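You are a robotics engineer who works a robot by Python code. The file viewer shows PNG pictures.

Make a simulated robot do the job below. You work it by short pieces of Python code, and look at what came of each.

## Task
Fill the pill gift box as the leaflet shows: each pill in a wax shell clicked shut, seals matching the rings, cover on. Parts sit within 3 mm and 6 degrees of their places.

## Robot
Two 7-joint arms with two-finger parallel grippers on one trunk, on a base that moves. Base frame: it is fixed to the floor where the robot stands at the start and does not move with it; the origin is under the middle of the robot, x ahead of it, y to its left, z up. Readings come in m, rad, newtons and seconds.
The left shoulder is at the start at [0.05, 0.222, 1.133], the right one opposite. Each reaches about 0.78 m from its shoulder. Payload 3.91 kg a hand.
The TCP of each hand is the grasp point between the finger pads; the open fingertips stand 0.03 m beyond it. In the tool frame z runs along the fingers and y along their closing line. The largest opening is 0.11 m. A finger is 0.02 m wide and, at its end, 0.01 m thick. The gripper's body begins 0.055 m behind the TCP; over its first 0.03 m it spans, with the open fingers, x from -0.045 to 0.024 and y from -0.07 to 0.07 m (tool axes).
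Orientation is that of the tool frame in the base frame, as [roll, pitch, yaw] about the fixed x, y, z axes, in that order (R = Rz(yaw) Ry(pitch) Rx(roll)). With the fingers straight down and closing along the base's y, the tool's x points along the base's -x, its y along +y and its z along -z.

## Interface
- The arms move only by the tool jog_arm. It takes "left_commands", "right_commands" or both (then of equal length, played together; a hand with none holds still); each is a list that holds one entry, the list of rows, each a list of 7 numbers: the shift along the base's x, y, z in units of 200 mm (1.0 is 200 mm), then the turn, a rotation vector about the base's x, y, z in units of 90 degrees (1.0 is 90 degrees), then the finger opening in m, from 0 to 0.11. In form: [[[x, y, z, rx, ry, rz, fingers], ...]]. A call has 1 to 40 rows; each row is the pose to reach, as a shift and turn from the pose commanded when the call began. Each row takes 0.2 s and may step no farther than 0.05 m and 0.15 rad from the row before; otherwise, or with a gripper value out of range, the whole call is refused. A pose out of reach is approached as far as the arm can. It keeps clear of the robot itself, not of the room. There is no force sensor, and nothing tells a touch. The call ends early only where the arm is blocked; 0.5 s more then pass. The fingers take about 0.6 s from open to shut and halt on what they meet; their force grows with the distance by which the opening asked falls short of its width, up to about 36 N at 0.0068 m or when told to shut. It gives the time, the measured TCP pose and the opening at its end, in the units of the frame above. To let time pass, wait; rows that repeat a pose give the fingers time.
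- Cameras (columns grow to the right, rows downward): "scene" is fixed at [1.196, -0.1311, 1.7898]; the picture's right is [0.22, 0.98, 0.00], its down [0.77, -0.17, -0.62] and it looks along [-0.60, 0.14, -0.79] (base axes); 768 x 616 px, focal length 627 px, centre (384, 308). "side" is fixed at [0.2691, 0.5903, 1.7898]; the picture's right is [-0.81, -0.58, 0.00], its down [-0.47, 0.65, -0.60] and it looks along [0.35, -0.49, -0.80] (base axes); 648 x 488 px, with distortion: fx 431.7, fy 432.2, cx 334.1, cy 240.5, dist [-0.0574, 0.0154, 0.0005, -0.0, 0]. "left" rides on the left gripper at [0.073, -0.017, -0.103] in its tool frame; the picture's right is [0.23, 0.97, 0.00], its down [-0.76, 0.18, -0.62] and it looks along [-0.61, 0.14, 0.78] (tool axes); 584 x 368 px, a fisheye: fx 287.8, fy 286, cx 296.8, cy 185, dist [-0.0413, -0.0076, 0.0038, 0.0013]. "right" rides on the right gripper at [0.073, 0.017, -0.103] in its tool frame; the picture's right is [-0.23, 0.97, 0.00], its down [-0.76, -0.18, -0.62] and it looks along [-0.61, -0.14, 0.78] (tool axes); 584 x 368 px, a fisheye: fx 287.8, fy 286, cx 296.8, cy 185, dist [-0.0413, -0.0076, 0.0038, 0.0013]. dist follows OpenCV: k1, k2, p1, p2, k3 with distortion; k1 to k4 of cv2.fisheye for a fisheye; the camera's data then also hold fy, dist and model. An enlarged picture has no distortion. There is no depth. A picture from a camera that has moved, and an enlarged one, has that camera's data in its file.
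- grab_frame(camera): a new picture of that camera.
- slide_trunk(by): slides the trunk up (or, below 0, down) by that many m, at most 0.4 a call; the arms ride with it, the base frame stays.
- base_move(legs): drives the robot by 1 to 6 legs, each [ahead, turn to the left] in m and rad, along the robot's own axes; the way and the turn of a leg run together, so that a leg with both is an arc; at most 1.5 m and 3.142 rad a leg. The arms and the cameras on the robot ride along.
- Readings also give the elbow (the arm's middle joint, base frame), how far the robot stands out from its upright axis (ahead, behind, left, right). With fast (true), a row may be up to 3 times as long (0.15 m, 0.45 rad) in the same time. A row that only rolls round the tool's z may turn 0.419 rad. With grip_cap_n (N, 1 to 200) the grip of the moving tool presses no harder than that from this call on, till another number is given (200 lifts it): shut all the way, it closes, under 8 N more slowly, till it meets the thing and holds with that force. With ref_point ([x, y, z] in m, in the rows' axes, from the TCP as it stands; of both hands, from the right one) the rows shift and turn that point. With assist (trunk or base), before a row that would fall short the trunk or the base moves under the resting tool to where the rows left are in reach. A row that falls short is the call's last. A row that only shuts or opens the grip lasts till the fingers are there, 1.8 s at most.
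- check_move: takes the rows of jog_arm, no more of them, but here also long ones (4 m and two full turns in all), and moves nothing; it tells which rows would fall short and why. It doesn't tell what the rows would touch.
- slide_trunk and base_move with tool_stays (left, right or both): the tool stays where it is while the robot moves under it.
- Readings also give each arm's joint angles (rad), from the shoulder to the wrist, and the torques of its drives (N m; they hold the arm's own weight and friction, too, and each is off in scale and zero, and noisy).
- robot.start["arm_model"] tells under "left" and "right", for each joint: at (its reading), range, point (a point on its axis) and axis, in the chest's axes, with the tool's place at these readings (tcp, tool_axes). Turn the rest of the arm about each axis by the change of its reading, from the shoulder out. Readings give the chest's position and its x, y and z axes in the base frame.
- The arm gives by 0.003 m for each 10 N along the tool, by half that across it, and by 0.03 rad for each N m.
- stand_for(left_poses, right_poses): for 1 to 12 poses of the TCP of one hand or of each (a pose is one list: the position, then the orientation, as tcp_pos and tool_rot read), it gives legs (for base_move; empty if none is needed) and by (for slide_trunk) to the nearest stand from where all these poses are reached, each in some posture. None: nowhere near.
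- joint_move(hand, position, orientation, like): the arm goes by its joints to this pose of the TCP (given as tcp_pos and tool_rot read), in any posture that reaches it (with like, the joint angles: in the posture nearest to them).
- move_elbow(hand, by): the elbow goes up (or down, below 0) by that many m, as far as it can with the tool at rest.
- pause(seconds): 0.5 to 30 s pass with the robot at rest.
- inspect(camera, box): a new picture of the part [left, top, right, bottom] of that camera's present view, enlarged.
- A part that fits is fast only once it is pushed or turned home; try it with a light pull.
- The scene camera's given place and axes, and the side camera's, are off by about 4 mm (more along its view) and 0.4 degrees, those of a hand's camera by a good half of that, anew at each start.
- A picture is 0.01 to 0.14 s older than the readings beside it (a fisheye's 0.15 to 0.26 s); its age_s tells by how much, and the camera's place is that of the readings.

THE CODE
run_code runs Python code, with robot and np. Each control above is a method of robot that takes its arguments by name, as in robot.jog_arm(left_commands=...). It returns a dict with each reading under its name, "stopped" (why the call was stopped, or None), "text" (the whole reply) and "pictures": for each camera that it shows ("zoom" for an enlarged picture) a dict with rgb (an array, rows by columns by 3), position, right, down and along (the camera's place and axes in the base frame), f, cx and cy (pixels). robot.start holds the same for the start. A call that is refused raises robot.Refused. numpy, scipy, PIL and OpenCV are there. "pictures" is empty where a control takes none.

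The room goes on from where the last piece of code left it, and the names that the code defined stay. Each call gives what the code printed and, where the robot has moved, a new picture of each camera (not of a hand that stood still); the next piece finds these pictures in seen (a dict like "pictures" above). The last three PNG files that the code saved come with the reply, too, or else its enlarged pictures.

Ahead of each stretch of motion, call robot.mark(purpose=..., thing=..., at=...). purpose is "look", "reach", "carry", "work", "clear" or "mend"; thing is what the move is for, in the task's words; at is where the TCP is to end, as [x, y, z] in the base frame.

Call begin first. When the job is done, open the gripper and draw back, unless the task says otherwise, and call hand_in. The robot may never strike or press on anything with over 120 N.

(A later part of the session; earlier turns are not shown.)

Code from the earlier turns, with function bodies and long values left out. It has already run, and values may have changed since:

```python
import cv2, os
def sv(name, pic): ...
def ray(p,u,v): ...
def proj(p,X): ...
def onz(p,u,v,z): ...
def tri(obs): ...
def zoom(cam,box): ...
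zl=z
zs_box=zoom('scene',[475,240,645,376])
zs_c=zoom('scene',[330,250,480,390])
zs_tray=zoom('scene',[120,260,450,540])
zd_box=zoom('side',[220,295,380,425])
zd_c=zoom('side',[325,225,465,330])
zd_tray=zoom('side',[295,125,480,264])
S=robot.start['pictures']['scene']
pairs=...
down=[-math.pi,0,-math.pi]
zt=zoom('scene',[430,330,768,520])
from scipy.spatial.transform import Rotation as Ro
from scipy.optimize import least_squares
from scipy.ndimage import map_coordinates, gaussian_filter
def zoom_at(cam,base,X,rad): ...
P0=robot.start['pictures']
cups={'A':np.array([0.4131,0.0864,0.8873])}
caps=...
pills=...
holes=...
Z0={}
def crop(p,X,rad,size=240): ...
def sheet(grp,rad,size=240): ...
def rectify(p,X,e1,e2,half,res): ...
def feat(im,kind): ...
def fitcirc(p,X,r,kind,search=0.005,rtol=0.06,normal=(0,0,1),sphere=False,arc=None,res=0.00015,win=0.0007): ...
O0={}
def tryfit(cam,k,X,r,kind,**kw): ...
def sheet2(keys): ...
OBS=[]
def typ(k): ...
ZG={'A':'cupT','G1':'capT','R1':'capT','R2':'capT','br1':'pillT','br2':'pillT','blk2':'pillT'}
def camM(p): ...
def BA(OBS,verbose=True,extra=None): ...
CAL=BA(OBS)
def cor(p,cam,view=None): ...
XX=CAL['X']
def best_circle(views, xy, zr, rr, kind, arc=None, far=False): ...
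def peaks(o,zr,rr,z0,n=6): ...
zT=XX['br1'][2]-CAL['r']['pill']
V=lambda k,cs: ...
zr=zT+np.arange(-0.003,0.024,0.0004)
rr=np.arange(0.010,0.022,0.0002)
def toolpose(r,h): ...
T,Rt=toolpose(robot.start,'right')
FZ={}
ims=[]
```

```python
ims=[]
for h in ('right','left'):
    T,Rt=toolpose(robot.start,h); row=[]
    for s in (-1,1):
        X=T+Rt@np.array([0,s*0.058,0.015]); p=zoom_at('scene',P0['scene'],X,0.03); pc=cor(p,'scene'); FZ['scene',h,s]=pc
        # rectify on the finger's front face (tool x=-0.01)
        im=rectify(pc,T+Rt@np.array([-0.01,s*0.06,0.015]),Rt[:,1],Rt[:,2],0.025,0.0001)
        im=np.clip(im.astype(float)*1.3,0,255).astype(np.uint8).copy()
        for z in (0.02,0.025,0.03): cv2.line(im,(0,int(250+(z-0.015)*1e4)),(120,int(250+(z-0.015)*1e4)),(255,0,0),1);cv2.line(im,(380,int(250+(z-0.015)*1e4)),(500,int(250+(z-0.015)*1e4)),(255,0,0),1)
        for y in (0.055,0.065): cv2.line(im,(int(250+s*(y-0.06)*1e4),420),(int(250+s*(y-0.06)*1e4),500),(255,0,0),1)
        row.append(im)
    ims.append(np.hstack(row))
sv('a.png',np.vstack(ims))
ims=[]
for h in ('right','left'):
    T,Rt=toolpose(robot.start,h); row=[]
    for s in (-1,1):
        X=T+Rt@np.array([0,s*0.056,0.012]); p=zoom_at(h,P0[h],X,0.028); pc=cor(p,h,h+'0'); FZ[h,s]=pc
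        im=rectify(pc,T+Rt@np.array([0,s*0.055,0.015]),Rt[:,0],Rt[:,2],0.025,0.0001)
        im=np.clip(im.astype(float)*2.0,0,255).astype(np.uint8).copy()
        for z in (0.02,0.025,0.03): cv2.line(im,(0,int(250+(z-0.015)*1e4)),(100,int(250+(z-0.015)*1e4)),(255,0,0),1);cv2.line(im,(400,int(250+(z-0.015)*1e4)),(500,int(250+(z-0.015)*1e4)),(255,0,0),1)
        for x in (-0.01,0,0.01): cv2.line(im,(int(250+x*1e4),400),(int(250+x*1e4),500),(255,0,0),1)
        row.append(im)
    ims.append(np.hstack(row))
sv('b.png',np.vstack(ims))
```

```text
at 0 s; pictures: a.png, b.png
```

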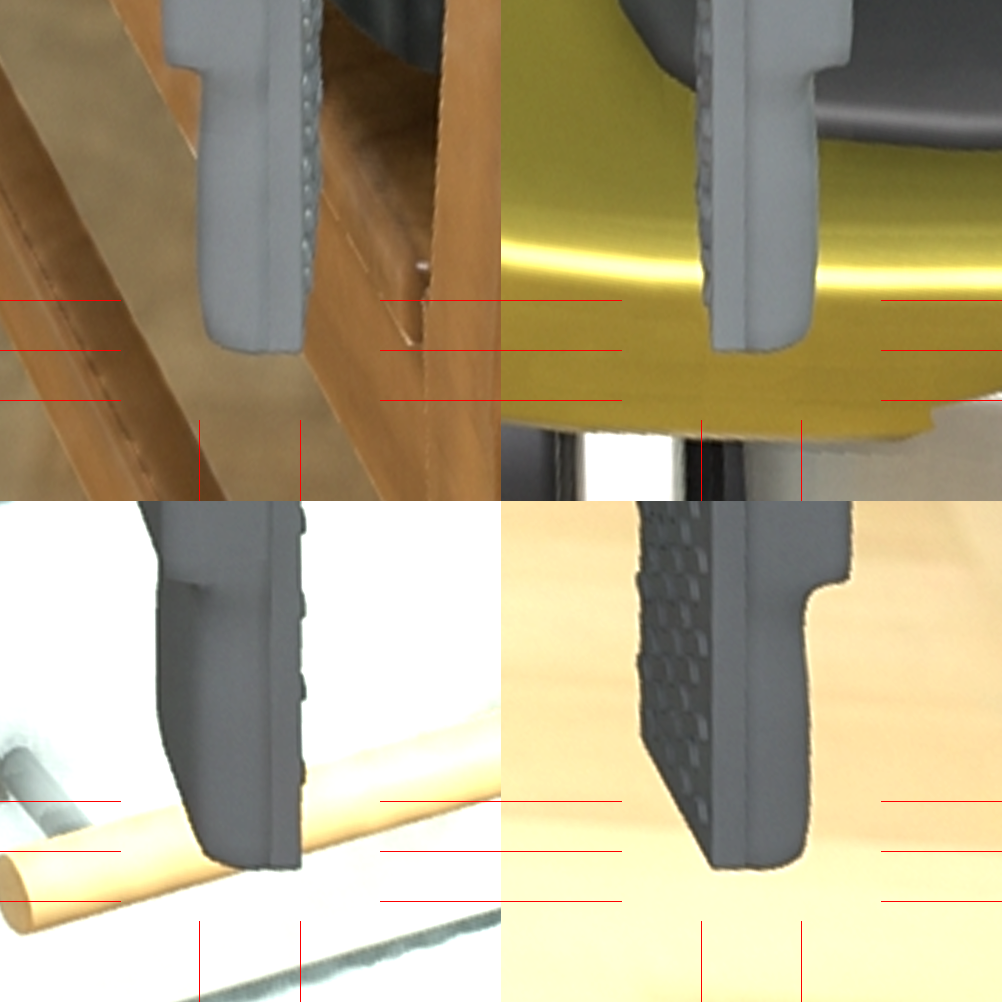

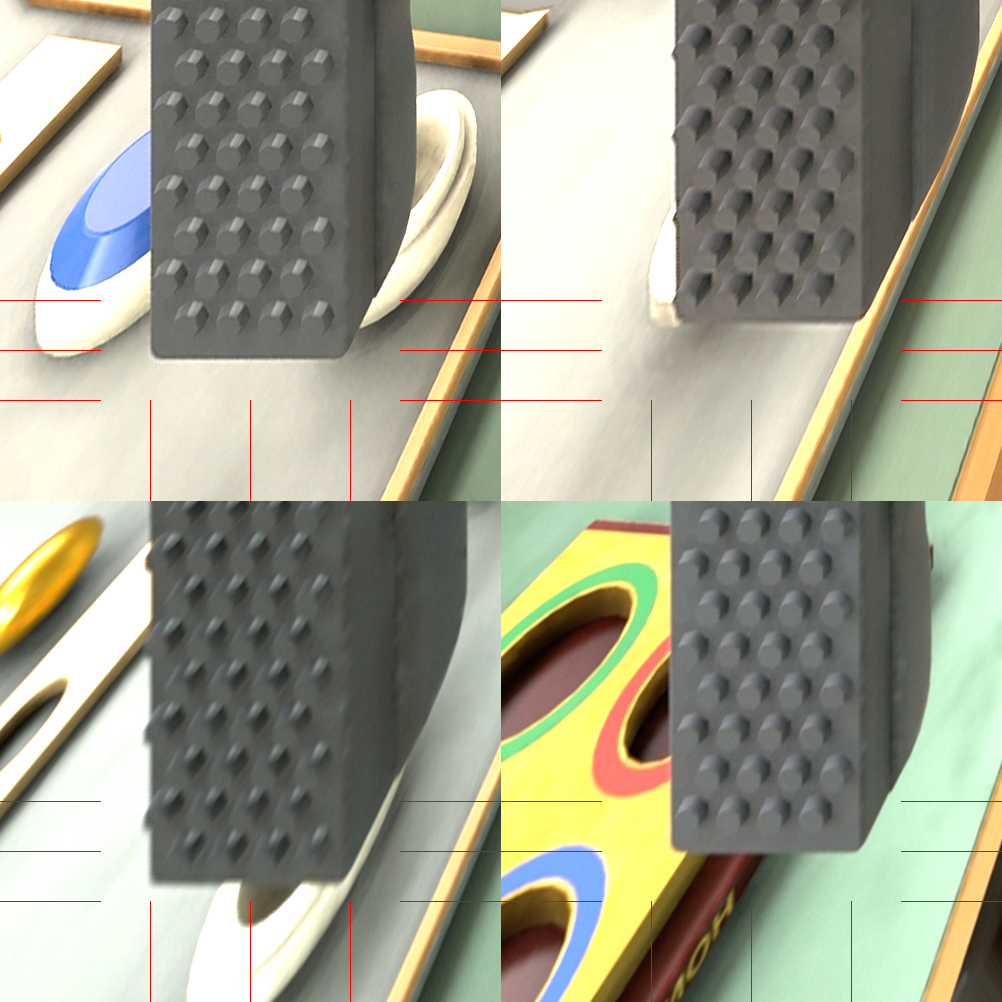

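```python
def nominal(h):
    s=1 if h=='right' else -1
    al=np.array([-0.6070,-s*0.1418,0.7820]);al/=np.linalg.norm(al)
    ri=np.array([-s*0.1418,0.6070,0]);ri/=np.linalg.norm(ri)
    dn=np.cross(al,ri)
    return np.array([0.073,s*0.017,-0.103]),np.array([ri,dn,al]).T
print(nominal('right'),nominal('left'))
FO=[] # finger corner observations: (cam, hand, view, sx, sy, unit ray in camera axes, pic)
def addF(cam,h,sx,sy,Xtool,pc,praw):
    T,Rt=toolpose(robot.start,h); X=T+Rt@np.array(Xtool); c=camM(pc).T@(X-pc['position'])
    FO.append(dict(cam=cam,h=h,view=h+'0',sx=sx,sy=sy,d=c/np.linalg.norm(c),M=camM(praw),P=np.array(praw['position']),hM=camM(P0[h]),hP=np.array(P0[h]['position'])))
for h,s,xl,xr,z in [('right',-1,-0.0099,0.0093,0.0258),('right',1,-0.0074,0.0111,0.0221),('left',-1,-0.0099,0.0093,0.0281),('left',1,-0.0079,0.0109,0.0251)]:
    addF(h,h,-1,s,[xl,s*0.055,z],FZ[h,s],P0[h]); addF(h,h,1,s,[xr,s*0.055,z],FZ[h,s],P0[h])
for h,s,y,z in [('right',-1,-0.0548,0.0252),('right',1,0.0561,0.0251),('left',-1,-0.0549,0.0267),('left',1,0.0562,0.0268)]:
    addF('scene',h,-1,s,[-0.01,y,z],FZ['scene',h,s],P0['scene'])
def BA(OBS,verbose=True,init=None):
    keys=sorted({o['key'] for o in OBS}); views=sorted({o['view'] for o in OBS if o['cam'] in('left','right')})
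    cams=['scene','side','left','right']; types=['cup','cap','pill','ring']
    x0=[np.zeros(24),np.zeros(6*len(views)),np.concatenate([np.mean([o['f']['C'] for o in OBS if o['key']==k],0) for k in keys]),[0.0136,0.0178,0.0113,0.027],[0.0095,0.0555,0.026]]
    x0=np.concatenate(x0); iv=24; ik=iv+6*len(views); ir=ik+3*len(keys)
    pre=[]
    for o in OBS:
        f=o['f'];M=camM(f['p']);c=M.T@(f['C']-f['p']['position']);L=np.linalg.norm(c)
        pre.append((cams.index(o['cam']),views.index(o['view']) if o['view'] in views else -1,keys.index(o['key']),types.index(typ(o['key'])) if typ(o['key']) in types else -1,M,np.array(f['p']['position']),c/L,f['r']/L,o.get('w',1.0)))
    ci,vi,ki,ti=[np.array([p[j] for p in pre]) for j in range(4)]
    Ms,Ps,Ds,As,Ws=[np.array([p[j] for p in pre]) for j in range(4,9)]
    NOM={h:nominal(h) for h in ('left','right')}
    ZI=[[i for i,k in enumerate(keys) if ZG.get(k)==g] for g in set(ZG.values())]
    def res(x):
        cc=x[:24].reshape(4,6); vv=np.vstack([x[iv:ik].reshape(-1,6),np.zeros((1,6))]); K=x[ik:ir].reshape(-1,3); rr=np.append(x[ir:ir+4],0); fg=x[ir+4:]
        d=cc[ci]+vv[vi]
        pc=np.einsum('nji,nj->ni',Ms,K[ki]-Ps)-d[:,:3]
        pc=Ro.from_rotvec(-d[:,3:]).apply(pc)
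        L=np.linalg.norm(pc,axis=1)
        e=(pc-Ds*L[:,None])/0.00012*Ws[:,None]
        er=np.where(ti>=0,(As*L-rr[ti])/0.00008,0)*Ws
        out=[e.ravel(),er,(cc[:2,:3]/0.004).ravel(),(cc[:2,3:]/0.005).ravel(),(cc[2:,:3]/0.002).ravel(),(cc[2:,3:]/0.003).ravel(),(vv[:-1,:3]/0.0006).ravel(),(vv[:-1,3:]/0.001).ravel()]
        for I in ZI:
            if len(I)>1: out.append((K[I,2]-K[I,2].mean())/0.0001)
        out.append((fg-[0.0095,0.0555,0.026])/[0.0005,0.0004,0.0015])
        for o in FO:
            t,M=NOM[o['h']]; c=M.T@(fg*[o['sx'],o['sy'],1]-t)
            if o['cam']!=o['h']:
                v=vv[views.index(o['view'])]; c=o['M'].T@(o['hP']+o['hM']@(c+np.cross(v[3:],c)+v[:3])-o['P'])
            d=cc[cams.index(o['cam'])]; c=c-d[:3]; c=c-np.cross(d[3:],c)
            out.append((c-o['d']*np.linalg.norm(c))/0.0002)
        return np.concatenate(out)
    so=least_squares(res,x0,x_scale=0.001,loss='soft_l1',f_scale=2.5); x=so.x
    cov=np.linalg.inv(so.jac.T@so.jac); sd=np.sqrt(np.diag(cov))
    R=dict(cam={c:x[6*i:6*i+6] for i,c in enumerate(cams)},view={v:x[iv+6*i:iv+6*i+6] for i,v in enumerate(views)},X={k:x[ik+3*i:ik+3*i+3] for i,k in enumerate(keys)},r=dict(zip(types,x[ir:])),sd={k:sd[ik+3*i:ik+3*i+3] for i,k in enumerate(keys)},camsd={c:sd[6*i:6*i+6] for i,c in enumerate(cams)},fg=x[ir+4:])
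    e=np.linalg.norm(so.fun[:3*len(OBS)].reshape(-1,3),axis=1)*0.12
    R['e']=e
    if verbose:
        print('rms mm',np.sqrt(np.mean(e**2)),'worst',[(OBS[i]['view'],OBS[i]['key'],round(e[i],2)) for i in np.argsort(-e)[:4]])
        print('finger',R['fg'],sd[ir+4:],'res',np.linalg.norm(so.fun[-3*len(FO):].reshape(-1,3),axis=1)*0.2)
        for c in cams: print(c,R['cam'][c]*1e3,R['camsd'][c]*1e3)
        for v in views: print(v,R['view'][v]*1e3)
        for k in keys: print(k,R['X'][k],np.round(R['sd'][k]*1e3,1))
        print(R['r'])
    return R
CAL=BA(OBS); XX=CAL['X']
def tool_from_cam(pc,h):
    t,M=nominal(h); d=CAL['cam'][h]; Mc=M@Ro.from_rotvec(d[3:]).as_matrix(); tc=t+M@d[:3]
    Rt=camM(pc)@Mc.T; U,_,Vt=np.linalg.svd(Rt); Rt=U@Vt
    return pc['position']-Rt@tc,Rt
for h in ('left','right'): print(h,tool_from_cam(cor(P0[h],h,h+'0'),h)[0],robot.start[h+'_tcp_pos'])
```

```text
(array([ 0.073,  0.017, -0.103]), array([[-0.2275, -0.7615, -0.607 ],
       [ 0.9738, -0.1779, -0.1418],
       [ 0.    , -0.6233,  0.782 ]])) (array([ 0.073, -0.017, -0.103]), array([[ 0.2275, -0.7615, -0.607 ],
       [ 0.9738,  0.1779,  0.1418],
       [ 0.    , -0.6233,  0.782 ]]))
rms mm 0.037877966053619185 worst [('side0', 'E', np.float64(0.1)), ('scene0', 'G2', np.float64(0.1)), ('side0', 'G2', np.float64(0.09)), ('side0', 'R2', np.float64(0.06))]
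finger [0.0096 0.0556 0.0262] [0.0001 0.0001 0.001 ] res [0.0383 0.0729 0.0268 0.0587 0.0756 0.0878 0.0712 0.1126 0.026  0.0223 0.0874 0.0898]
scene [-2.7225 -2.6884 -1.8016 -3.6733 -2.2814  5.1892] [1.294  1.566  2.1944 1.0624 0.9626 0.9678]
side [ 0.0277 -2.8379 -3.6567  4.4513 -0.3213 -2.4052] [1.2761 1.0526 1.7856 0.6233 1.0578 1.0295]
left [ 0.2415  0.7044  0.6688 -1.3985 -0.3522 -0.1349] [0.2273 0.6668 0.8    1.3062 1.2    1.0825]
right [-0.509   0.5805  2.3789 -0.2042  0.2315  3.8603] [0.2122 0.6749 0.8104 1.5045 1.1353 1.096 ]
left0 [-0.2917 -0.0562 -0.3911 -0.0416 -0.1133 -0.4509]
right0 [ 0.463  -0.1551  0.4409  0.0773  0.2713  0.5844]
A [0.4154 0.0803 0.8881] [0.5 0.5 1.4]
B [ 0.4555 -0.0007  0.8941] [0.6 0.5 1.4]
B1 [ 0.4862 -0.34    0.8844] [0.7 0.9 1.4]
B2 [ 0.4187 -0.2613  0.8844] [0.6 0.8 1.4]
C [ 0.4696 -0.0702  0.8941] [0.6 0.6 1.4]
D [ 0.4363 -0.134   0.8941] [0.6 0.6 1.4]
E [ 0.4355 -0.2029  0.8941] [0.6 0.7 1.4]
F [ 0.4091 -0.3385  0.8941] [0.7 0.9 1.4]
G1 [0.4617 0.1428 0.8783] [0.6 0.6 1.4]
G2 [ 0.7143 -0.3406  0.8844] [1.  1.  1.4]
R1 [0.5388 0.1222 0.8783] [0.7 0.6 1.4]
R2 [0.6323 0.0559 0.8783] [0.8 0.6 1.4]
b1 [0.5281 0.3358 0.8902] [0.8 0.9 1.4]
b2 [0.595  0.2753 0.8902] [0.8 0.8 1.4]
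blk1 [ 0.7324 -0.046   0.8818] [1.  0.7 1.4]
blk2 [0.8728 0.0573 0.8761] [1.3 0.9 1.4]
br1 [ 0.8383 -0.0794  0.8761] [1.2 0.8 1.4]
br2 [ 0.803  -0.3922  0.8761] [1.2 1.1 1.4]
g1 [0.5313 0.2721 0.8902] [0.7 0.8 1.4]
g2 [0.5886 0.4026 0.8902] [0.9 1.  1.4]
gold1 [ 0.5575 -0.0638  0.8818] [0.7 0.6 1.4]
gold2 [ 0.6276 -0.0328  0.8818] [0.8 0.6 1.4]
r1 [0.5249 0.3995 0.8902] [0.8 1.  1.4]
r2 [0.5918 0.3389 0.8902] [0.8 0.9 1.4]
{'cup': np.float64(0.013608482019455585), 'cap': np.float64(0.01761865184507879), 'pill': np.float64(0.011351292812278835), 'ring': np.float64(0.027091656607598227)}
left [0.3075 0.1492 1.1992] [0.3068, 0.1486, 1.2005]
right [ 0.3117 -0.1399  1.1173] [0.311, -0.1397, 1.117]
at 0 s; pictures: none, as the robot has not moved
```

```python
zT=XX['br1'][2]-CAL['r']['pill']; print('table',zT)
cS=lambda p:cor(p,'scene'); cD=lambda p:cor(p,'side')
def T2(a,pa,b,pb): 
    X,e=tri([(cS(a),*pa),(cD(b),*pb)]); return X,round(e[0]*1e3,2)
for k,(a,b) in {'knob':((365,338),(265,166)),'ct1':((226,284),(408,160)),'ct2':((506,253),(253,298)),'ct3':((524,429),(118,212)),'ct4':((217,466),(276,86)),'cb3':((526,457),(118,250)),'cb4':((232,492),(271,125)),'cb1':((241,314),(400,199)),'cb2':((508,284),(249,335)),'trayBR':((67,549),(321,50)),'trayBL':((685,473),(6,303)),'stripR1':((117,239),(538,178)),'stripL1':((621,185),(250,459))}.items():
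    print(k,T2(zs_tray,a,zd_tray,b))
print('trayFL',T2(zs_c,(305,103),zd_c,(424,333)))
for k in ('c1','c2','c3','c4'): print(k,T2(zs_box,pairs[k][0],zd_box,pairs[k][1]))
for k,(a,b) in {'base1':((46,205),(516,147)),'base2':((528,97),(304,457)),'base3':((713,380),(82,306)),'base4':((197,507),(308,22))}.items(): print(k,T2(zs_box,a,zd_box,b))
print('leaf top R',T2(zt,(123,210),zl,(442,17)),'bottom R',T2(zt,(38,221),zl,(546,229)))
kn=np.array([0.706,-0.195,0.93])
zk1=zoom_at('scene',P0['scene'],kn,0.03);zk2=zoom_at('side',P0['side'],kn,0.03)
sv('a.png',np.hstack([crop(cS(zk1),kn,0.03,600),crop(cD(zk2),kn,0.03,600)]))
zb1=zoom('side',[190,130,400,260]); sv('b.png',zb1)
zb2=zoom('scene',[430,440,620,616]); sv('c.png',zb2)
```

```text
table 0.8647610516947656
knob (array([ 0.7068, -0.1949,  0.9398]), np.float64(0.44))
ct1 (array([ 0.6256, -0.2913,  0.917 ]), np.float64(0.54))
ct2 (array([ 0.6463, -0.0862,  0.9174]), np.float64(0.21))
ct3 (array([ 0.7867, -0.0998,  0.9167]), np.float64(0.44))
ct4 (array([ 0.7661, -0.3057,  0.9159]), np.float64(0.51))
cb3 (array([ 0.7871, -0.1003,  0.8712]), np.float64(0.01))
cb4 (array([ 0.7664, -0.3049,  0.8712]), np.float64(0.0))
cb1 (array([ 0.6255, -0.29  ,  0.8722]), np.float64(0.75))
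cb2 (array([ 0.6464, -0.0869,  0.8723]), np.float64(0.44))
trayBR (array([ 0.783 , -0.4161,  0.874 ]), np.float64(0.37))
trayBL (array([0.8245, 0.0045, 0.8751]), np.float64(1.41))
stripR1 (array([ 0.5392, -0.3793,  0.8766]), np.float64(0.05))
stripL1 (array([0.5781, 0.0177, 0.8766]), np.float64(0.56))
trayFL (array([0.4123, 0.0462, 0.8743]), np.float64(0.11))
c1 (array([0.4968, 0.2346, 0.8894]), np.float64(0.35))
c2 (array([0.4878, 0.4324, 0.8914]), np.float64(0.55))
c3 (array([0.6227, 0.4397, 0.8902]), np.float64(0.06))
c4 (array([0.6327, 0.2409, 0.8894]), np.float64(0.43))
base1 (array([0.4852, 0.2217, 0.8757]), np.float64(0.17))
base2 (array([0.4755, 0.4432, 0.8781]), np.float64(0.75))
base3 (array([0.6335, 0.4529, 0.8761]), np.float64(0.05))
base4 (array([0.6451, 0.2295, 0.8766]), np.float64(0.11))
leaf top R (array([0.8263, 0.0729, 1.1263]), np.float64(0.95)) bottom R (array([0.678 , 0.0896, 0.8654]), np.float64(0.26))
at 0 s; pictures: a.png, b.png, c.png
```

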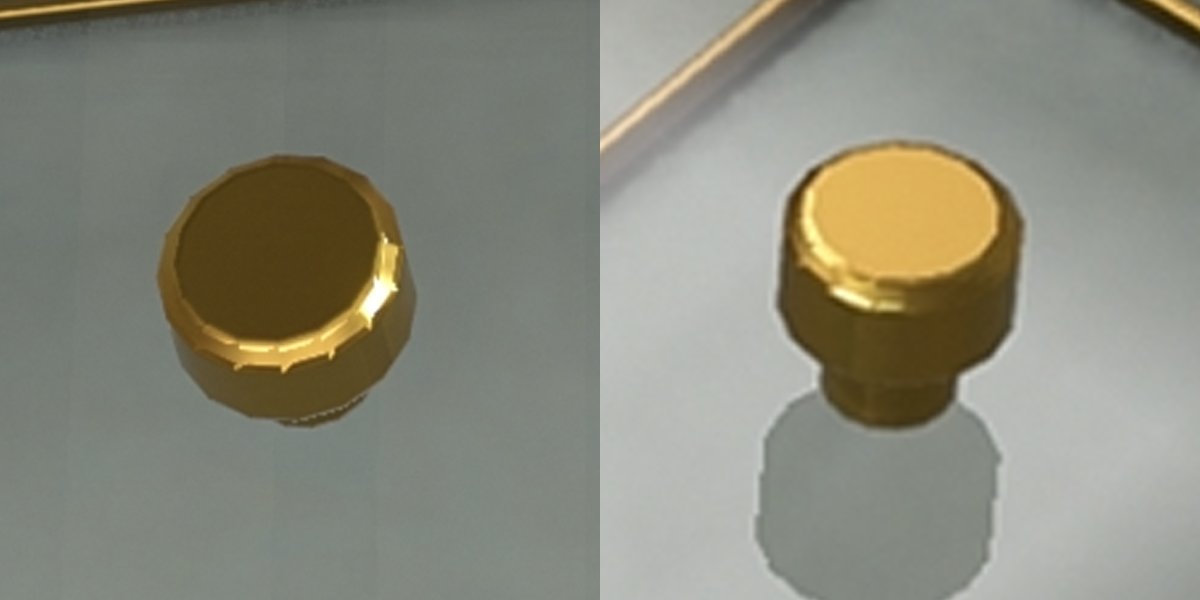

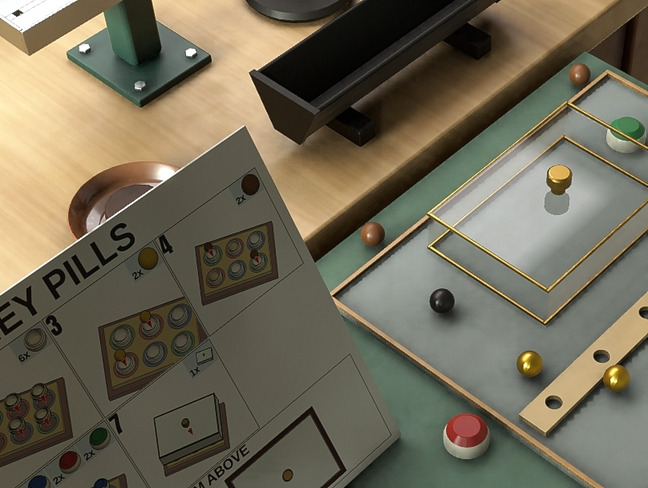

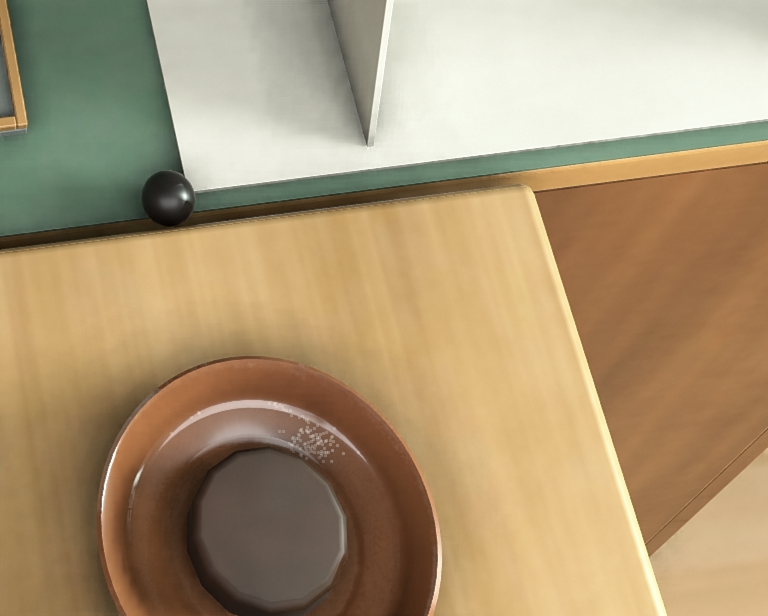

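```python
AM=robot.start['arm_model']
def rot(a,t):
    a=np.asarray(a,float);a=a/np.linalg.norm(a);K=np.array([[0,-a[2],a[1]],[a[2],0,-a[0]],[-a[1],a[0],0]]);return np.eye(3)+np.sin(t)*K+(1-np.cos(t))*K@K
def fk(h,q):
    m=AM[h];R=np.eye(3);t=np.zeros(3);P=[];A=[]
    for i in range(7):
        p=np.array(m['point'][i]);a=np.array(m['axis'][i]);P.append(R@p+t);A.append(R@a)
        Ri=rot(a,q[i]-m['at'][i]); t=t+R@(p-Ri@p); R=R@Ri
    return R@np.array(m['tcp'])+t,R@np.array(m['tool_axes']).T,np.array(P),np.array(A)
for h in ('left','right'):
    T,R,P,A=fk(h,AM[h]['at']);print(h,np.linalg.norm(P[3]-P[1]),np.linalg.norm(P[5]-P[3]),np.linalg.norm(T-P[5]),R)
    for q4 in (0.035,0.3,0.5,2.4,2.51):
        q=list(AM[h]['at']);q[3]=q4;P=fk(h,q)[2];print(q4,round(np.linalg.norm(P[5]-P[1]),4),end='; ')
    print()
print('chair legs',onz(cS(S),275,268,0),onz(cS(S),351,226,0),onz(cS(S),207,200,0))
# back table edge from two views
def plane(p,a,b):
    o,d1=ray(p,*a);_,d2=ray(p,*b);n=np.cross(d1,d2);return o,n/np.linalg.norm(n)
o1,n1=plane(cD(zb1),(308,243),(610,14))
for uv in [(0,252),(520,185)]:
    o,d=ray(cS(zb2),*uv);print('back table edge',o+d*((o1-o)@n1)/(d@n1))
print('cab back edge',onz(cS(zb2),0,236,zT),onz(cS(zb2),760,142,zT))
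Rd=Ro.from_euler('xyz',down).as_matrix()
def rows_to(T0,R0,poses):
    return [list((np.array(T)-T0)/0.2)+list(Ro.from_matrix(R@R0.T).as_rotvec()/(np.pi/2))+[float(w)] for T,R,w in poses]
T0,R0=toolpose(robot.start,'right')
for X in [(0.23,-0.22,0.91),(0.25,-0.30,0.91),(0.3,-0.1,0.91),(0.4,0.2,0.91),(0.62,-0.22,0.91),(0.64,-0.22,0.91)]:
    print(X,robot.check_move(right_commands=[rows_to(T0,R0,[(X,Rd,0.05)])])['text'])
```

```text
left 0.2983238676338184 0.2887378568875235 0.19000002631578766 [[-1.     -0.0001 -0.0005]
 [-0.0001  1.     -0.0002]
 [ 0.0005 -0.0002 -1.    ]]
0.035 0.5863; 0.3 0.5851; 0.5 0.5774; 2.4 0.2496; 2.51 0.2201; 
right 0.29828055585304253 0.2887604370408108 0.19 [[-1.      0.0002 -0.0001]
 [ 0.0002  1.      0.    ]
 [ 0.0001  0.     -1.    ]]
0.035 0.5863; 0.3 0.5851; 0.5 0.5774; 2.4 0.2496; 2.51 0.2201; 
chair legs [-0.4559 -0.1936  0.    ] [-0.6126  0.1327  0.    ] [-0.9018 -0.4271  0.    ]
back table edge [ 0.8802 -0.0193  0.8791]
back table edge [0.9027 0.2046 0.8812]
cab back edge [ 0.8685 -0.0157  0.8648] [0.9029 0.3213 0.8648]
(0.23, -0.22, 0.91) right hand would fall short: row 1 (row 1: joint 4 at its end (1 is at the shoulder); short by 0.091 m and 0.0 rad; the last pose is in reach with the trunk moved by 0.1 m; with assist the robot looks for a place from which the rows are in reach)
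(0.25, -0.3, 0.91) every row is in reach
(0.3, -0.1, 0.91) every row is in reach
(0.4, 0.2, 0.91) right hand would fall short: row 1 (row 1: joint 2 at its end (1 is at the shoulder); short by 0.012 m and 0.0 rad; no clear posture reaches the last pose from here; it does with the base 0.1 m ahead and 0.0 to the left; it does with the tool turned by [0.262, 0.0, 0.0] rad about the base axes; with assist the robot looks for a place from which the rows are in reach)
(0.62, -0.22, 0.91) every row is in reach
(0.64, -0.22, 0.91) right hand would fall short: row 1 (row 1: joint 7 at its end (1 is at the shoulder); short by 0.006 m and 0.0 rad; no clear posture reaches the last pose from here; it does with the base 0.1 m ahead and 0.0 to the left; it does with the tool turned by [0.0, -0.262, 0.0] rad about the base axes; with assist the robot looks for a place from which the rows are in reach)
at 0 s; pictures: scene, side
```

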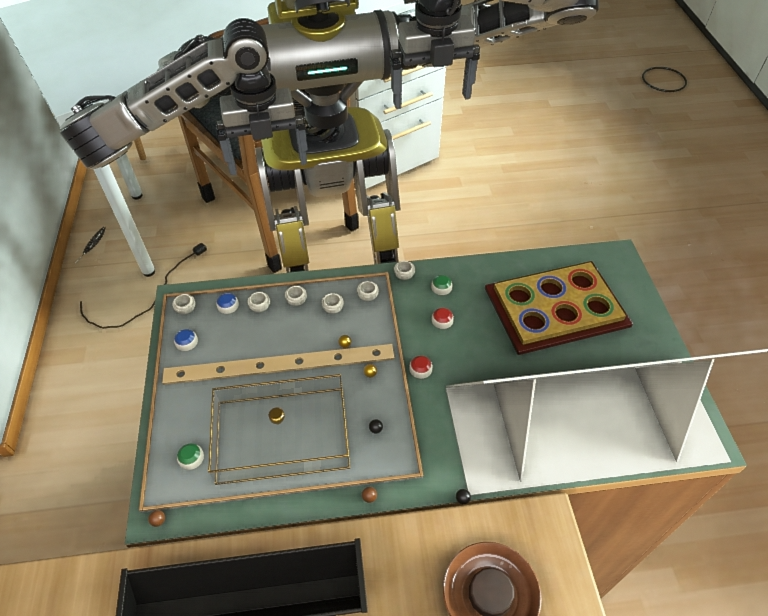

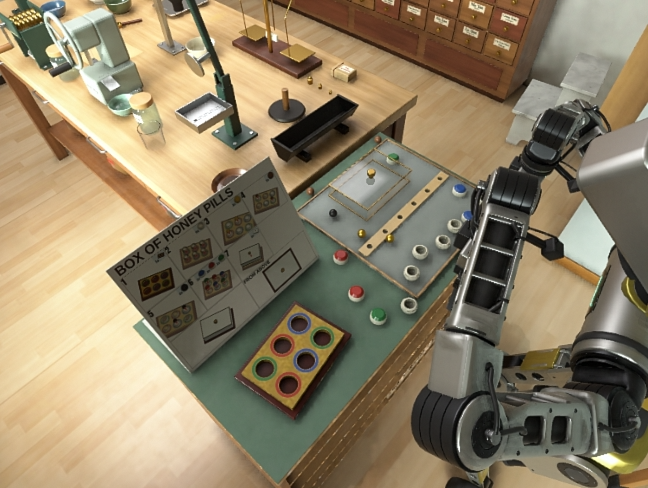

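```python
ya=np.radians(-5.5); eu=np.array([np.cos(ya),np.sin(ya),0]); ev=np.array([-np.sin(ya),np.cos(ya),0]); ez=np.array([0,0,1.])
def Rz(a): return rot([0,0,1],a)
def Rtool(yaw,tilt=0,tdir=0):
    # yaw: deg of tool 'forward' (-x); tilt: deg by which the fingers point toward azimuth tdir
    t=np.radians(tdir); return rot([np.sin(t),-np.cos(t),0],np.radians(tilt))@Rz(np.radians(yaw))@Rd
def emu(h,stand,poses):
    bx,by,th,dz=stand; Q=Rz(-th)
    T0,R0=toolpose(robot.start,h)
    pp=[(Q@(np.array(T)-[bx,by,dz]),Q@R,0.05) for T,R in poses]
    return robot.check_move(**{h+'_commands':[rows_to(T0,R0,pp)]})['text']
def at(k,z): return np.array([XX[k][0],XX[k][1],z])
for k,hk in [('A','g2'),('B','r2'),('C','b2'),('D','r1')]:
    R=Rtool(-5)
    print(k,emu('left',(0,0,0,0),[(at(k,0.96),R),(at(k,0.90),R),(at(k,0.96),R),(at(hk,0.96),R),(at(hk,0.915),R)])[:230])
for st in [(0.14,0.12,0.45,0.08),(0.15,0.14,0.3,0.08),(0.10,0.09,0.7,0.08)]:
    print(st,'shoulder',np.array(st[:2])+(Rz(st[2])@[0.05,-0.222,0])[:2])
    for k,hk,R in [('E','b1',Rtool(-95)),('F','g1',Rtool(-95)),('B2','b2',Rtool(-95)),('G1','g2',Rtool(-50)),('G2','g1',Rtool(-95)),('gold1','r1',Rtool(-95)),('br2','g2',Rtool(-185,30,-5)),('br1','g1',Rtool(-185,20,-5)),('blk2','b1',Rtool(-185,18,40))]:
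        Rb=R if k[0].isupper() else Rtool(-95,15,60)
        print(k,emu('right',st,[(at('b1',0.96),Rtool(-60)),(at(k,0.95)-0.02*R[:,2],R),(at(k,0.897),R),(at(k,0.95)-0.02*R[:,2],R),([0.55,0.1,0.97],Rb),(at(hk,0.96),Rb),(at(hk,0.915),Rb)])[:150])
```

```text
A every row is in reach
B every row is in reach
C every row is in reach
D every row is in reach
(0.14, 0.12, 0.45, 0.08) shoulder [ 0.2816 -0.0582]
E right hand would fall short: row 2, 3, 4, 5 (row 2: joint 4 at its end (1 is at the shoulder); short by 0.236 m and 0.262 rad; another posture of the 
F right hand would fall short: row 2, 3, 4, 5 (row 2: joint 4 at its end (1 is at the shoulder); short by 0.377 m and 0.349 rad; another posture of the 
B2 right hand would fall short: row 2, 3, 4, 5 (row 2: joint 4 at its end (1 is at the shoulder); short by 0.302 m and 0.297 rad; another posture of the 
G1 every row is in reach
G2 every row is in reach
gold1 every row is in reach
br2 right hand would fall short: row 2, 3, 4, 5 (row 2: joint 7 at its end (1 is at the shoulder); short by 0.357 m and 1.868 rad; another posture of the 
br1 right hand would fall short: row 2, 3, 4, 5 (row 2: joint 7 at its end (1 is at the shoulder); short by 0.231 m and 1.85 rad; another posture of the a
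blk2 right hand would fall short: row 2, 3, 4, 5 (row 2: joint 7 at its end (1 is at the shoulder); short by 0.196 m and 1.815 rad; another posture of the 
(0.15, 0.14, 0.3, 0.08) shoulder [ 0.2634 -0.0573]
E right hand would fall short: row 2, 3, 4, 5 (row 2: joint 4 at its end (1 is at the shoulder); short by 0.204 m and 0.227 rad; another posture of the 
F right hand would fall short: row 2, 3, 4, 5 (row 2: joint 4 at its end (1 is at the shoulder); short by 0.342 m and 0.314 rad; another posture of the 
B2 right hand would fall short: row 2, 3, 4, 5 (row 2: joint 4 at its end (1 is at the shoulder); short by 0.268 m and 0.262 rad; another posture of the 
G1 every row is in reach
G2 every row is in reach
gold1 every row is in reach
br2 right hand would fall short: row 2, 3, 4, 5 (row 2: joint 3, 7 at its end (1 is at the shoulder); short by 0.355 m and 1.868 rad; another posture of t
br1 right hand would fall short: row 2, 3, 4, 5 (row 2: joint 7 at its end (1 is at the shoulder); short by 0.236 m and 1.902 rad; another posture of the 
blk2 right hand would fall short: row 2, 3, 4, 5 (row 2: joint 7 at its end (1 is at the shoulder); short by 0.199 m and 1.868 rad; another posture of the 
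(0.1, 0.09, 0.7, 0.08) shoulder [ 0.2813 -0.0476]
E right hand would fall short: row 2, 3, 4, 5 (row 2: joint 4 at its end (1 is at the shoulder); short by 0.247 m and 0.279 rad; another posture of the 
F right hand would fall short: row 2, 3, 4, 5 (row 2: joint 4 at its end (1 is at the shoulder); short by 0.386 m and 0.349 rad; another posture of the 
B2 right hand would fall short: row 2, 3, 4, 5 (row 2: joint 4 at its end (1 is at the shoulder); short by 0.311 m and 0.314 rad; another posture of the 
G1 every row is in reach
G2 every row is in reach
gold1 every row is in reach
br2 right hand would fall short: row 2, 3, 4, 5 (row 2: joint 7 at its end (1 is at the shoulder); short by 0.367 m and 1.937 rad; another posture of the 
br1 right hand would fall short: row 2, 3, 4, 5 (row 2: joint 7 at its end (1 is at the shoulder); short by 0.232 m and 1.85 rad; another posture of the a
blk2 right hand would fall short: row 2, 3, 4, 5 (row 2: joint 7 at its end (1 is at the shoulder); short by 0.197 m and 1.833 rad; another posture of the
at 0 s; pictures: scene, side
```

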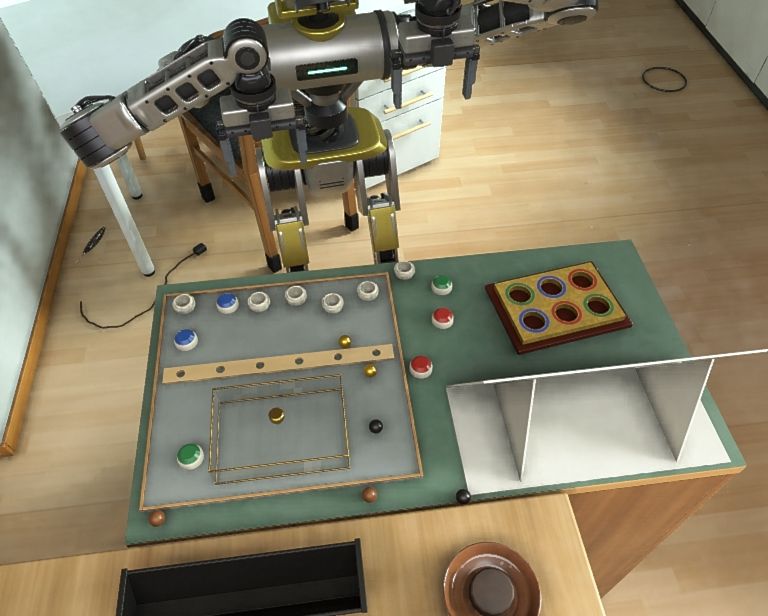

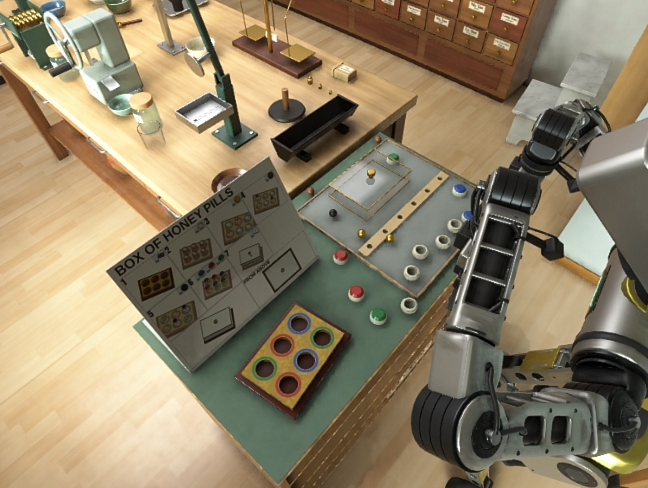

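```python
def Rof(v):
    # v=[x,y,z,yaw,tx,ty] (deg); (tx,ty): the way the fingers lean
    return Ro.from_rotvec(np.radians([v[5],-v[4],0])).as_matrix()@Rz(np.radians(v[3]))@Rd
def W(p,yaw,tilt=0,tdir=0): return np.array([p[0],p[1],p[2],yaw,tilt*np.cos(np.radians(tdir)),tilt*np.sin(np.radians(tdir))],float)
def dist6(a,b):
    d=b-a; return np.maximum(np.linalg.norm(d[...,:3],axis=-1),np.radians(np.linalg.norm(d[...,3:],axis=-1))*0.34)
def dense(wps,blend):
    wps=[np.array(w,float) for w in wps]; pts=[wps[0]]
    if np.isscalar(blend): blend=[blend]*(len(wps)-2)
    def line(a,b):
        n=max(2,int(dist6(a,b)/0.001)); return [a+(b-a)*t for t in np.linspace(0,1,n)[1:]]
    for i in range(1,len(wps)-1):
        a,b,c=wps[i-1:i+2]; l1,l2=dist6(a,b),dist6(b,c)
        bl=blend[i-1]; b1,b2=(bl,bl) if np.isscalar(bl) else bl
        r1=min(b1,l1*(0.5 if i>1 else 0.95)); r2=min(b2,l2*(0.5 if i<len(wps)-2 else 0.95))
        s=b+(a-b)*r1/max(l1,1e-9); e=b+(c-b)*r2/max(l2,1e-9)
        pts+=line(pts[-1],s)
        pts+=[(1-t)**2*s+2*t*(1-t)*b+t*t*e for t in np.linspace(0,1,max(3,int((r1+r2)/0.001)))[1:]]
    pts+=line(pts[-1],wps[-1]); return np.array(pts)
def timed(wps,blend=0.04,vmax=0.044,v0=0.008,v1=0.004,acc0=0.012,acc1=0.006):
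    P=dense(wps,blend); s=np.r_[0,np.cumsum(dist6(P[:-1],P[1:]))]; L=s[-1]
    v=np.minimum(vmax,np.minimum(np.sqrt(v0**2+2*acc0*s),np.sqrt(v1**2+2*acc1*(L-s))))
    t=np.r_[0,np.cumsum(np.diff(s)/(0.5*(v[1:]+v[:-1])))]; n=max(1,int(np.ceil(t[-1])))
    tt=np.linspace(0,t[-1],n+1)[1:]
    return np.array([np.interp(tt,t,P[:,j]) for j in range(6)]).T
def mkrows(T0,R0,poses):
    rows=[];prev=np.zeros(3)
    for T,R,w in poses:
        rv=Ro.from_matrix(R@R0.T).as_rotvec(); a=np.linalg.norm(rv)
        if a>1e-6:
            alt=rv*(1-2*np.pi/a)
            if np.linalg.norm(alt-prev)<np.linalg.norm(rv-prev): rv=alt
        prev=rv; rows.append([float(x) for x in np.r_[(np.array(T)-T0)/0.2,rv/(np.pi/2),w]])
    return rows
def emu(h,stand,wps,n=38):
    bx,by,th,dz=stand; Q=Rz(-th); T0,R0=toolpose(robot.start,h)
    P=dense(wps,0.04); P=P[np.linspace(0,len(P)-1,n).astype(int)]
    pp=[(Q@(v[:3]-[bx,by,dz]),Q@Rof(v),0.05) for v in P]
    return robot.check_move(**{h+'_commands':[mkrows(T0,R0,pp)]})['text']
for st in [(0.14,0.12,0.45,0.08),(0.15,0.14,0.3,0.08),(0.15,0.14,0.3,0.0),(0.11,0.11,0.55,0.08)]:
    print(st,'shoulder',np.array(st[:2])+(Rz(st[2])@[0.05,-0.222,0])[:2])
    for k,hk,o in [('E','b1',(-95,0,0)),('F','g1',(-95,0,0)),('B2','b2',(-95,0,0)),('G1','g2',(-50,0,0)),('G2','g1',(-95,0,0)),('br2','g2',(-185,30,-5)),('br1','g1',(-185,20,-5)),('blk2','b1',(-185,18,40))]:
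        ob=(-50,0,0) if k[0].isupper() else (-95,15,60)
        mid=[W([0.58,0.05,0.97],-80),W([0.56,-0.18,0.97],o[0]*0.5-47)] if XX[k][1]<-0.15 else [W([0.58,0.05,0.97],-80)]
        print(k,emu('right',st,[W(at('b1',0.96),-50)]+mid+[W(at(k,0.95),*o),W(at(k,0.897),*o),W(at(k,0.95),*o)]+mid[::-1]+[W(at(hk,0.96),*ob),W(at(hk,0.915),*ob)])[:170])
```

```text
(0.14, 0.12, 0.45, 0.08) shoulder [ 0.2816 -0.0582]
E every row is in reach
F every row is in reach
B2 every row is in reach
G1 every row is in reach
G2 every row is in reach
br2 every row is in reach
br1 every row is in reach
blk2 every row is in reach
(0.15, 0.14, 0.3, 0.08) shoulder [ 0.2634 -0.0573]
E every row is in reach
F every row is in reach
B2 every row is in reach
G1 every row is in reach
G2 every row is in reach
br2 every row is in reach
br1 every row is in reach
blk2 every row is in reach
(0.15, 0.14, 0.3, 0.0) shoulder [ 0.2634 -0.0573]
E every row is in reach
F every row is in reach
B2 every row is in reach
G1 every row is in reach
G2 every row is in reach
br2 every row is in reach
br1 every row is in reach
blk2 every row is in reach
(0.11, 0.11, 0.55, 0.08) shoulder [ 0.2687 -0.0531]
E every row is in reach
F every row is in reach
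B2 every row is in reach
G1 every row is in reach
G2 every row is in reach
br2 every row is in reach
br1 every row is in reach
blk2 every row is in reach
at 0 s; pictures: scene, side
```

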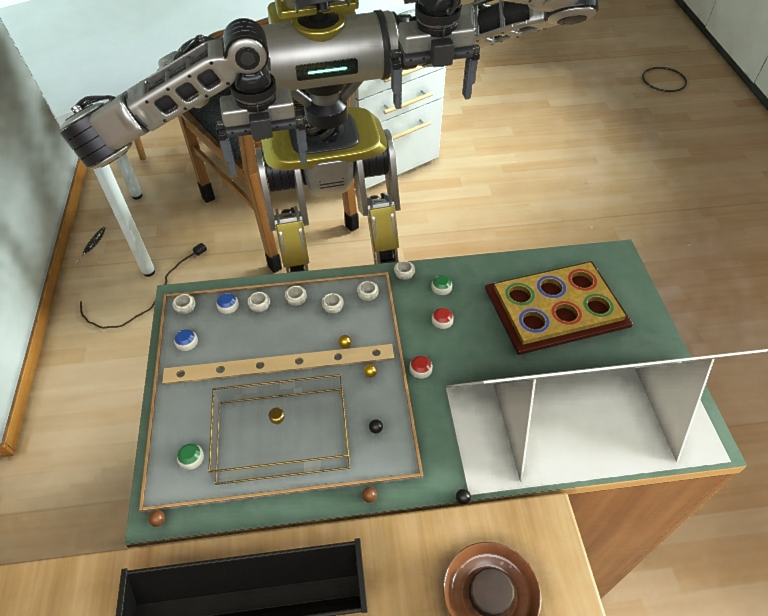

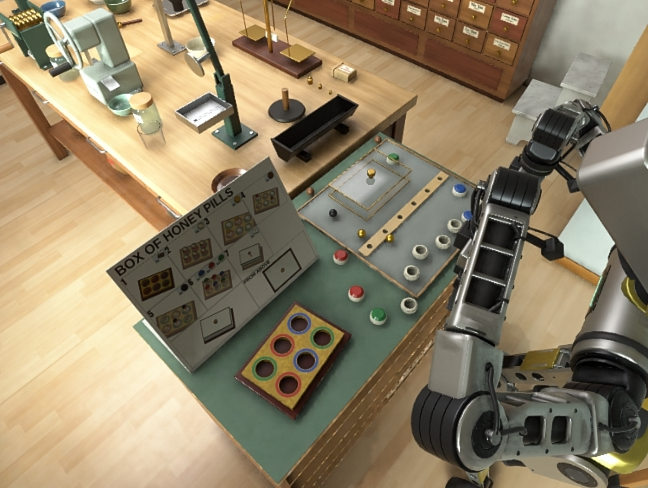

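```python
CMD={h:W(tool_from_cam(cor(P0[h],h,h+'0'),h)[0],0) for h in ('left','right')}
WID={'left':0.11,'right':0.11}
LOG=[]
TIP=0.0262
def show(r,h):
    T,R=toolpose(r,h); c=CMD[h]
    print(f"t={r['clock']} stop={r['stopped']} {h} tcp",T,'err mm',np.round((T-c[:3])*1e3,1),'rot mrad',np.round(Ro.from_matrix(R@Rof(c).T).as_rotvec()*1e3,1),'w',r[h+'_width'],'elbow',r[h+'_elbow'],'q',r[h+'_joint angles'])
def play(plan,cap=None,check=True,quiet=False):
    # plan: {hand:(poses(n,6),widths(n))}
    n=max(len(p[0]) for p in plan.values()); r=None
    full={h:(np.vstack([p[0]]+[p[0][-1:]]*(n-len(p[0]))),np.r_[p[1],[p[1][-1]]*(n-len(p[1]))]) for h,p in plan.items()}
    for i in range(0,n,40):
        kw={h+'_commands':[mkrows(CMD[h][:3],Rof(CMD[h]),[(v[:3],Rof(v),w) for v,w in zip(P[i:i+40],Wd[i:i+40])])] for h,(P,Wd) in full.items()}
        if check:
            t=robot.check_move(**kw)['text']
            if 'every row is in reach' not in t: raise RuntimeError(t)
        if cap is not None: kw['grip_cap_n']=cap
        r=robot.jog_arm(**kw); LOG.append({k:v for k,v in r.items() if k!='pictures'})
        for h,(P,Wd) in full.items(): CMD[h]=P[min(i+40,n)-1].copy(); WID[h]=float(Wd[min(i+40,n)-1])
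        if r['stopped']: print(r['text']); raise RuntimeError('stopped: '+str(r['stopped']))
    if not quiet:
        for h in plan: show(r,h)
    global LAST; LAST=r
    return r
def plan1(h,wps,w=None,wrow=0,**kw):
    P=timed([CMD[h]]+list(wps),**kw); Wd=np.full(len(P),WID[h])
    if w is not None: Wd[wrow:]=w
    return P,Wd
def move(h,wps,w=None,wrow=0,cap=None,**kw): return play({h:plan1(h,wps,w,wrow,**kw)},cap)
def grip(h,w,cap=None): return play({h:(CMD[h][None,:].copy(),[w])},cap,check=False)
def mark(purpose,thing,p): robot.mark(purpose=purpose,thing=thing,at=[round(float(x),4) for x in p[:3]])
zg=XX['A'][2]+0.0167
mark('reach','wax shell cup',at('A',zg))
r=move('left',[W(at('A',0.99),0),W(at('A',zg+0.025),0)],w=0.056,wrow=1,blend=0.08)
print(r['pictures'].keys())
```

```text
t=2.8 stop=None left tcp [0.414  0.0812 0.9312] err mm [-1.4  0.9  1.4] rot mrad [-0.6  1.   2.6] w 0.0563 elbow [0.3149, 0.3491, 1.174] q [1.735, 0.499, -1.812, 1.822, 1.672, -1.381, 1.297]
dict_keys([])
at 3 s; pictures: scene, left, side
```

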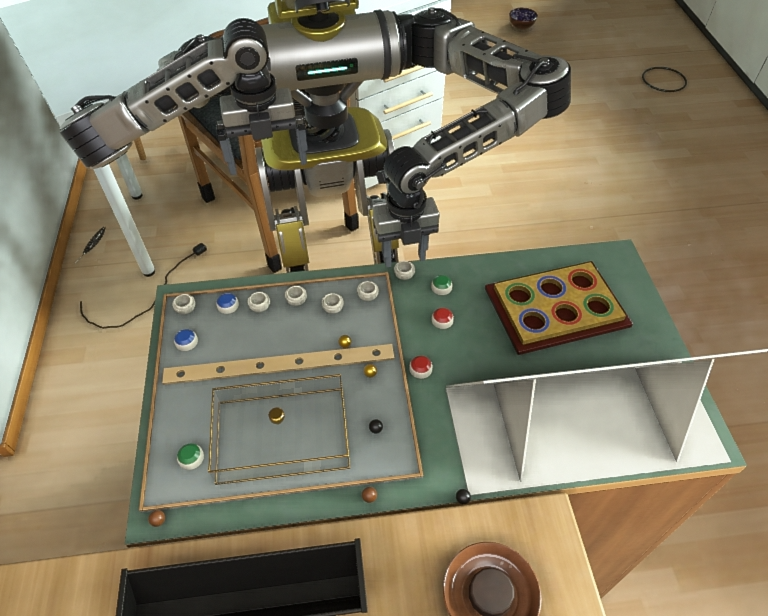

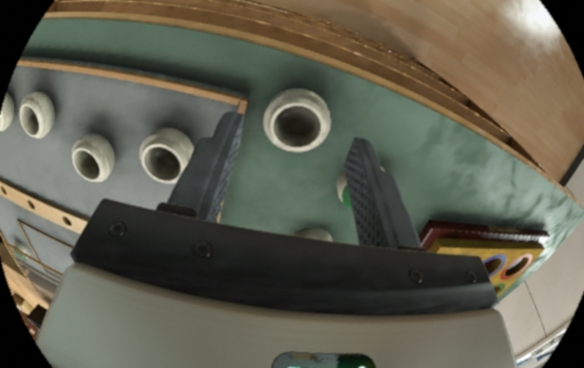

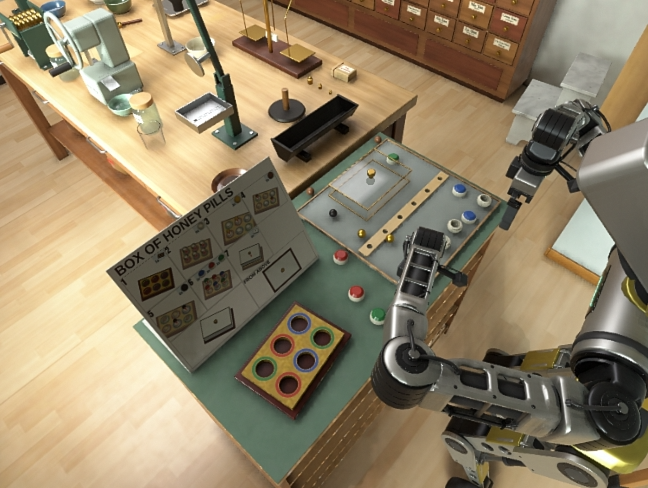

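```python
KIND={'cup':dict(kind='bright'),'cap':dict(kind='white',arc=1.8),'pill':dict(kind='any',sphere=True),'ring':dict(kind='yellow')}
NV=[0]
def fitobj(cam,base,X,t,search=0.003,rtol=0.03,r=None,pc=None,**kw):
    r=r or CAL['r'][t]
    bc=cor(base,cam); off=np.array(base['position'])-bc['position']
    # place of X as the uncorrected camera would see it
    Xu=np.array(base['position'])+camM(base)@(camM(bc).T@(np.array(X)-bc['position']))
    if t!='pill':
        d=Xu-base['position']; Xu=base['position']+d*(X[2]-base['position'][2])/d[2] if abs(d[2])>0.05 else Xu
    p=zoom_at(cam,base,Xu,r*1.5+0.006)
    k=dict(KIND[t]);k.update(kw)
    f=fitcirc(p,Xu,r,search=search,rtol=rtol,**k); f['pic']=p; return f
def pnp(h,base,fits):
    dc=CAL['cam'][h]
    def res(v):
        d=dc+v; out=[v[:3]/0.0007,v[3:]/0.0012]
        for k,f in fits.items():
            M=camM(f['p']);c=M.T@(f['C']-f['p']['position']);L=np.linalg.norm(c)
            pc=Ro.from_rotvec(-d[3:]).apply(M.T@(XX[k]-f['p']['position'])-d[:3]);Lp=np.linalg.norm(pc)
            out+=[(pc-c/L*Lp)/0.00015,[(f['r']/L*Lp-CAL['r'][typ(k)])/0.0001]]
        return np.concatenate(out)
    so=least_squares(res,np.zeros(6),x_scale=0.001,loss='soft_l1',f_scale=2.5)
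    return so.x,np.linalg.norm(so.fun[6:].reshape(-1,4)[:,:3],axis=1)*0.15
def look(h,keys,qmin=0.6,add=True,save=True):
    base=robot.grab_frame(camera=h)['pictures'][h]; NV[0]+=1; view=f'{h}{NV[0]}'; fits={}; vis=[]
    for k in keys:
        try: f=fitobj(h,base,XX[k],typ(k))
        except Exception as e: print(k,'no fit',str(e)[:60]); continue
        vis.append(f['vis'])
        if f['q']>=qmin: fits[k]=f
        else: print(k,'weak',round(f['q'],2))
    v,e=pnp(h,base,fits); CAL['view'][view]=v
    if add:
        for (k,f),ee in zip(fits.items(),e):
            if ee<0.8: OBS.append(dict(cam=h,view=view,key=k,f={a:b for a,b in f.items() if a not in('pic','vis')}))
    T,R=tool_from_cam(cor(base,h,view),h)
    print(view,'view d',np.round(v*1e3,1),'res',dict(zip(fits,np.round(e,2).tolist())))
    print(' true tcp',T,'minus cmd mm',np.round((T-CMD[h][:3])*1e3,2),'rot mrad',np.round(Ro.from_matrix(R@Rof(CMD[h]).T).as_rotvec()*1e3,1))
    if save and vis: sv('fit.png',np.hstack(vis))
    return dict(T=T,R=R,view=view,base=base,h=h)
L=look('left',['A','B','C','D'])
```

```text
B weak 0.18
C weak 0.17
D weak 0.12
left1 view d [-2.4  2.  -0.3 -0.6 -0.7 -0.1] res {'A': 0.09}
 true tcp [0.4149 0.0797 0.9308] minus cmd mm [-0.54 -0.67  1.04] rot mrad [ 0.4 -0.2  1.5]
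at 3 s; pictures: fit.png
```

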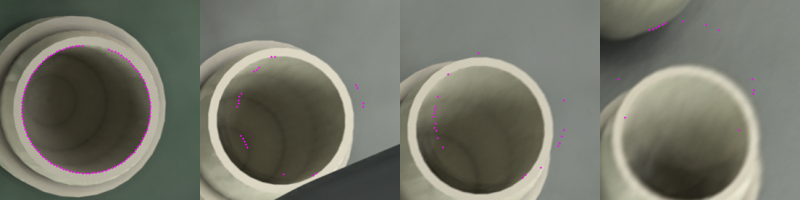

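```python
OBS=[o for o in OBS if o['view']!='left1']
b=L['base']; print(b['position'],b['right'],b['down'],b['along'],b['age_s']); print(tool_from_cam(cor(b,'left'),'left'))
print(seen['left']['position'])
def look(h,keys,qmin=0.6,add=True,save=True,search=0.006):
    base=robot.grab_frame(camera=h)['pictures'][h]; NV[0]+=1; view=f'{h}{NV[0]}'; fits={}; vis=[]
    for k in keys:
        try: f=fitobj(h,base,XX[k],typ(k),search=search)
        except Exception as e: print(k,'no fit',str(e)[:60]); continue
        vis.append(f['vis'])
        if f['q']>=qmin: fits[k]=f
        else: print(k,'weak',round(f['q'],2))
    v,e=pnp(h,base,fits); CAL['view'][view]=v
    if add:
        for (k,f),ee in zip(fits.items(),e):
            if ee<0.8: OBS.append(dict(cam=h,view=view,key=k,f={a:b for a,b in f.items() if a not in('pic','vis')}))
    T,R=tool_from_cam(cor(base,h,view),h)
    print(view,'view d',np.round(v*1e3,1),'res',dict(zip(fits,np.round(e,2).tolist())))
    print(' true tcp',T,'minus cmd mm',np.round((T-CMD[h][:3])*1e3,2),'rot mrad',np.round(Ro.from_matrix(R@Rof(CMD[h]).T).as_rotvec()*1e3,1))
    if save and vis: sv('fit.png',np.hstack(vis))
    return dict(T=T,R=R,view=view,base=base,h=h,fits=fits)
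L=look('left',['A','B','C','D'])
print({k:(f['C']-XX[k],f['r']) for k,f in L['fits'].items()})
```

```text
[0.34   0.0645 1.0323] [-0.2293  0.9734  0.0009] [0.7615 0.1787 0.6231] [ 0.6063  0.1436 -0.7821] 0.198
(array([0.4129, 0.0817, 0.9293]), array([[-1.    , -0.0018, -0.0005],
       [-0.0018,  1.    ,  0.0009],
       [ 0.0005,  0.0009, -1.    ]]))
[0.34   0.0645 1.0323]
D weak 0.18
left2 view d [-2.3  2.4 -2.6 -0.7 -1.8  0.6] res {'A': 0.11, 'B': 0.09, 'C': 0.14}
 true tcp [0.4138 0.0793 0.9329] minus cmd mm [-1.6  -1.01  3.12] rot mrad [-0.  -0.4  0.3]
{'A': (array([-0.004 ,  0.0015,  0.    ]), np.float64(0.013285093196030101)), 'B': (array([-0.0051,  0.0038,  0.    ]), np.float64(0.013246605094886442)), 'C': (array([-0.0052,  0.0058,  0.    ]), np.float64(0.013215223789314787))}
at 3 s; pictures: fit.png
```

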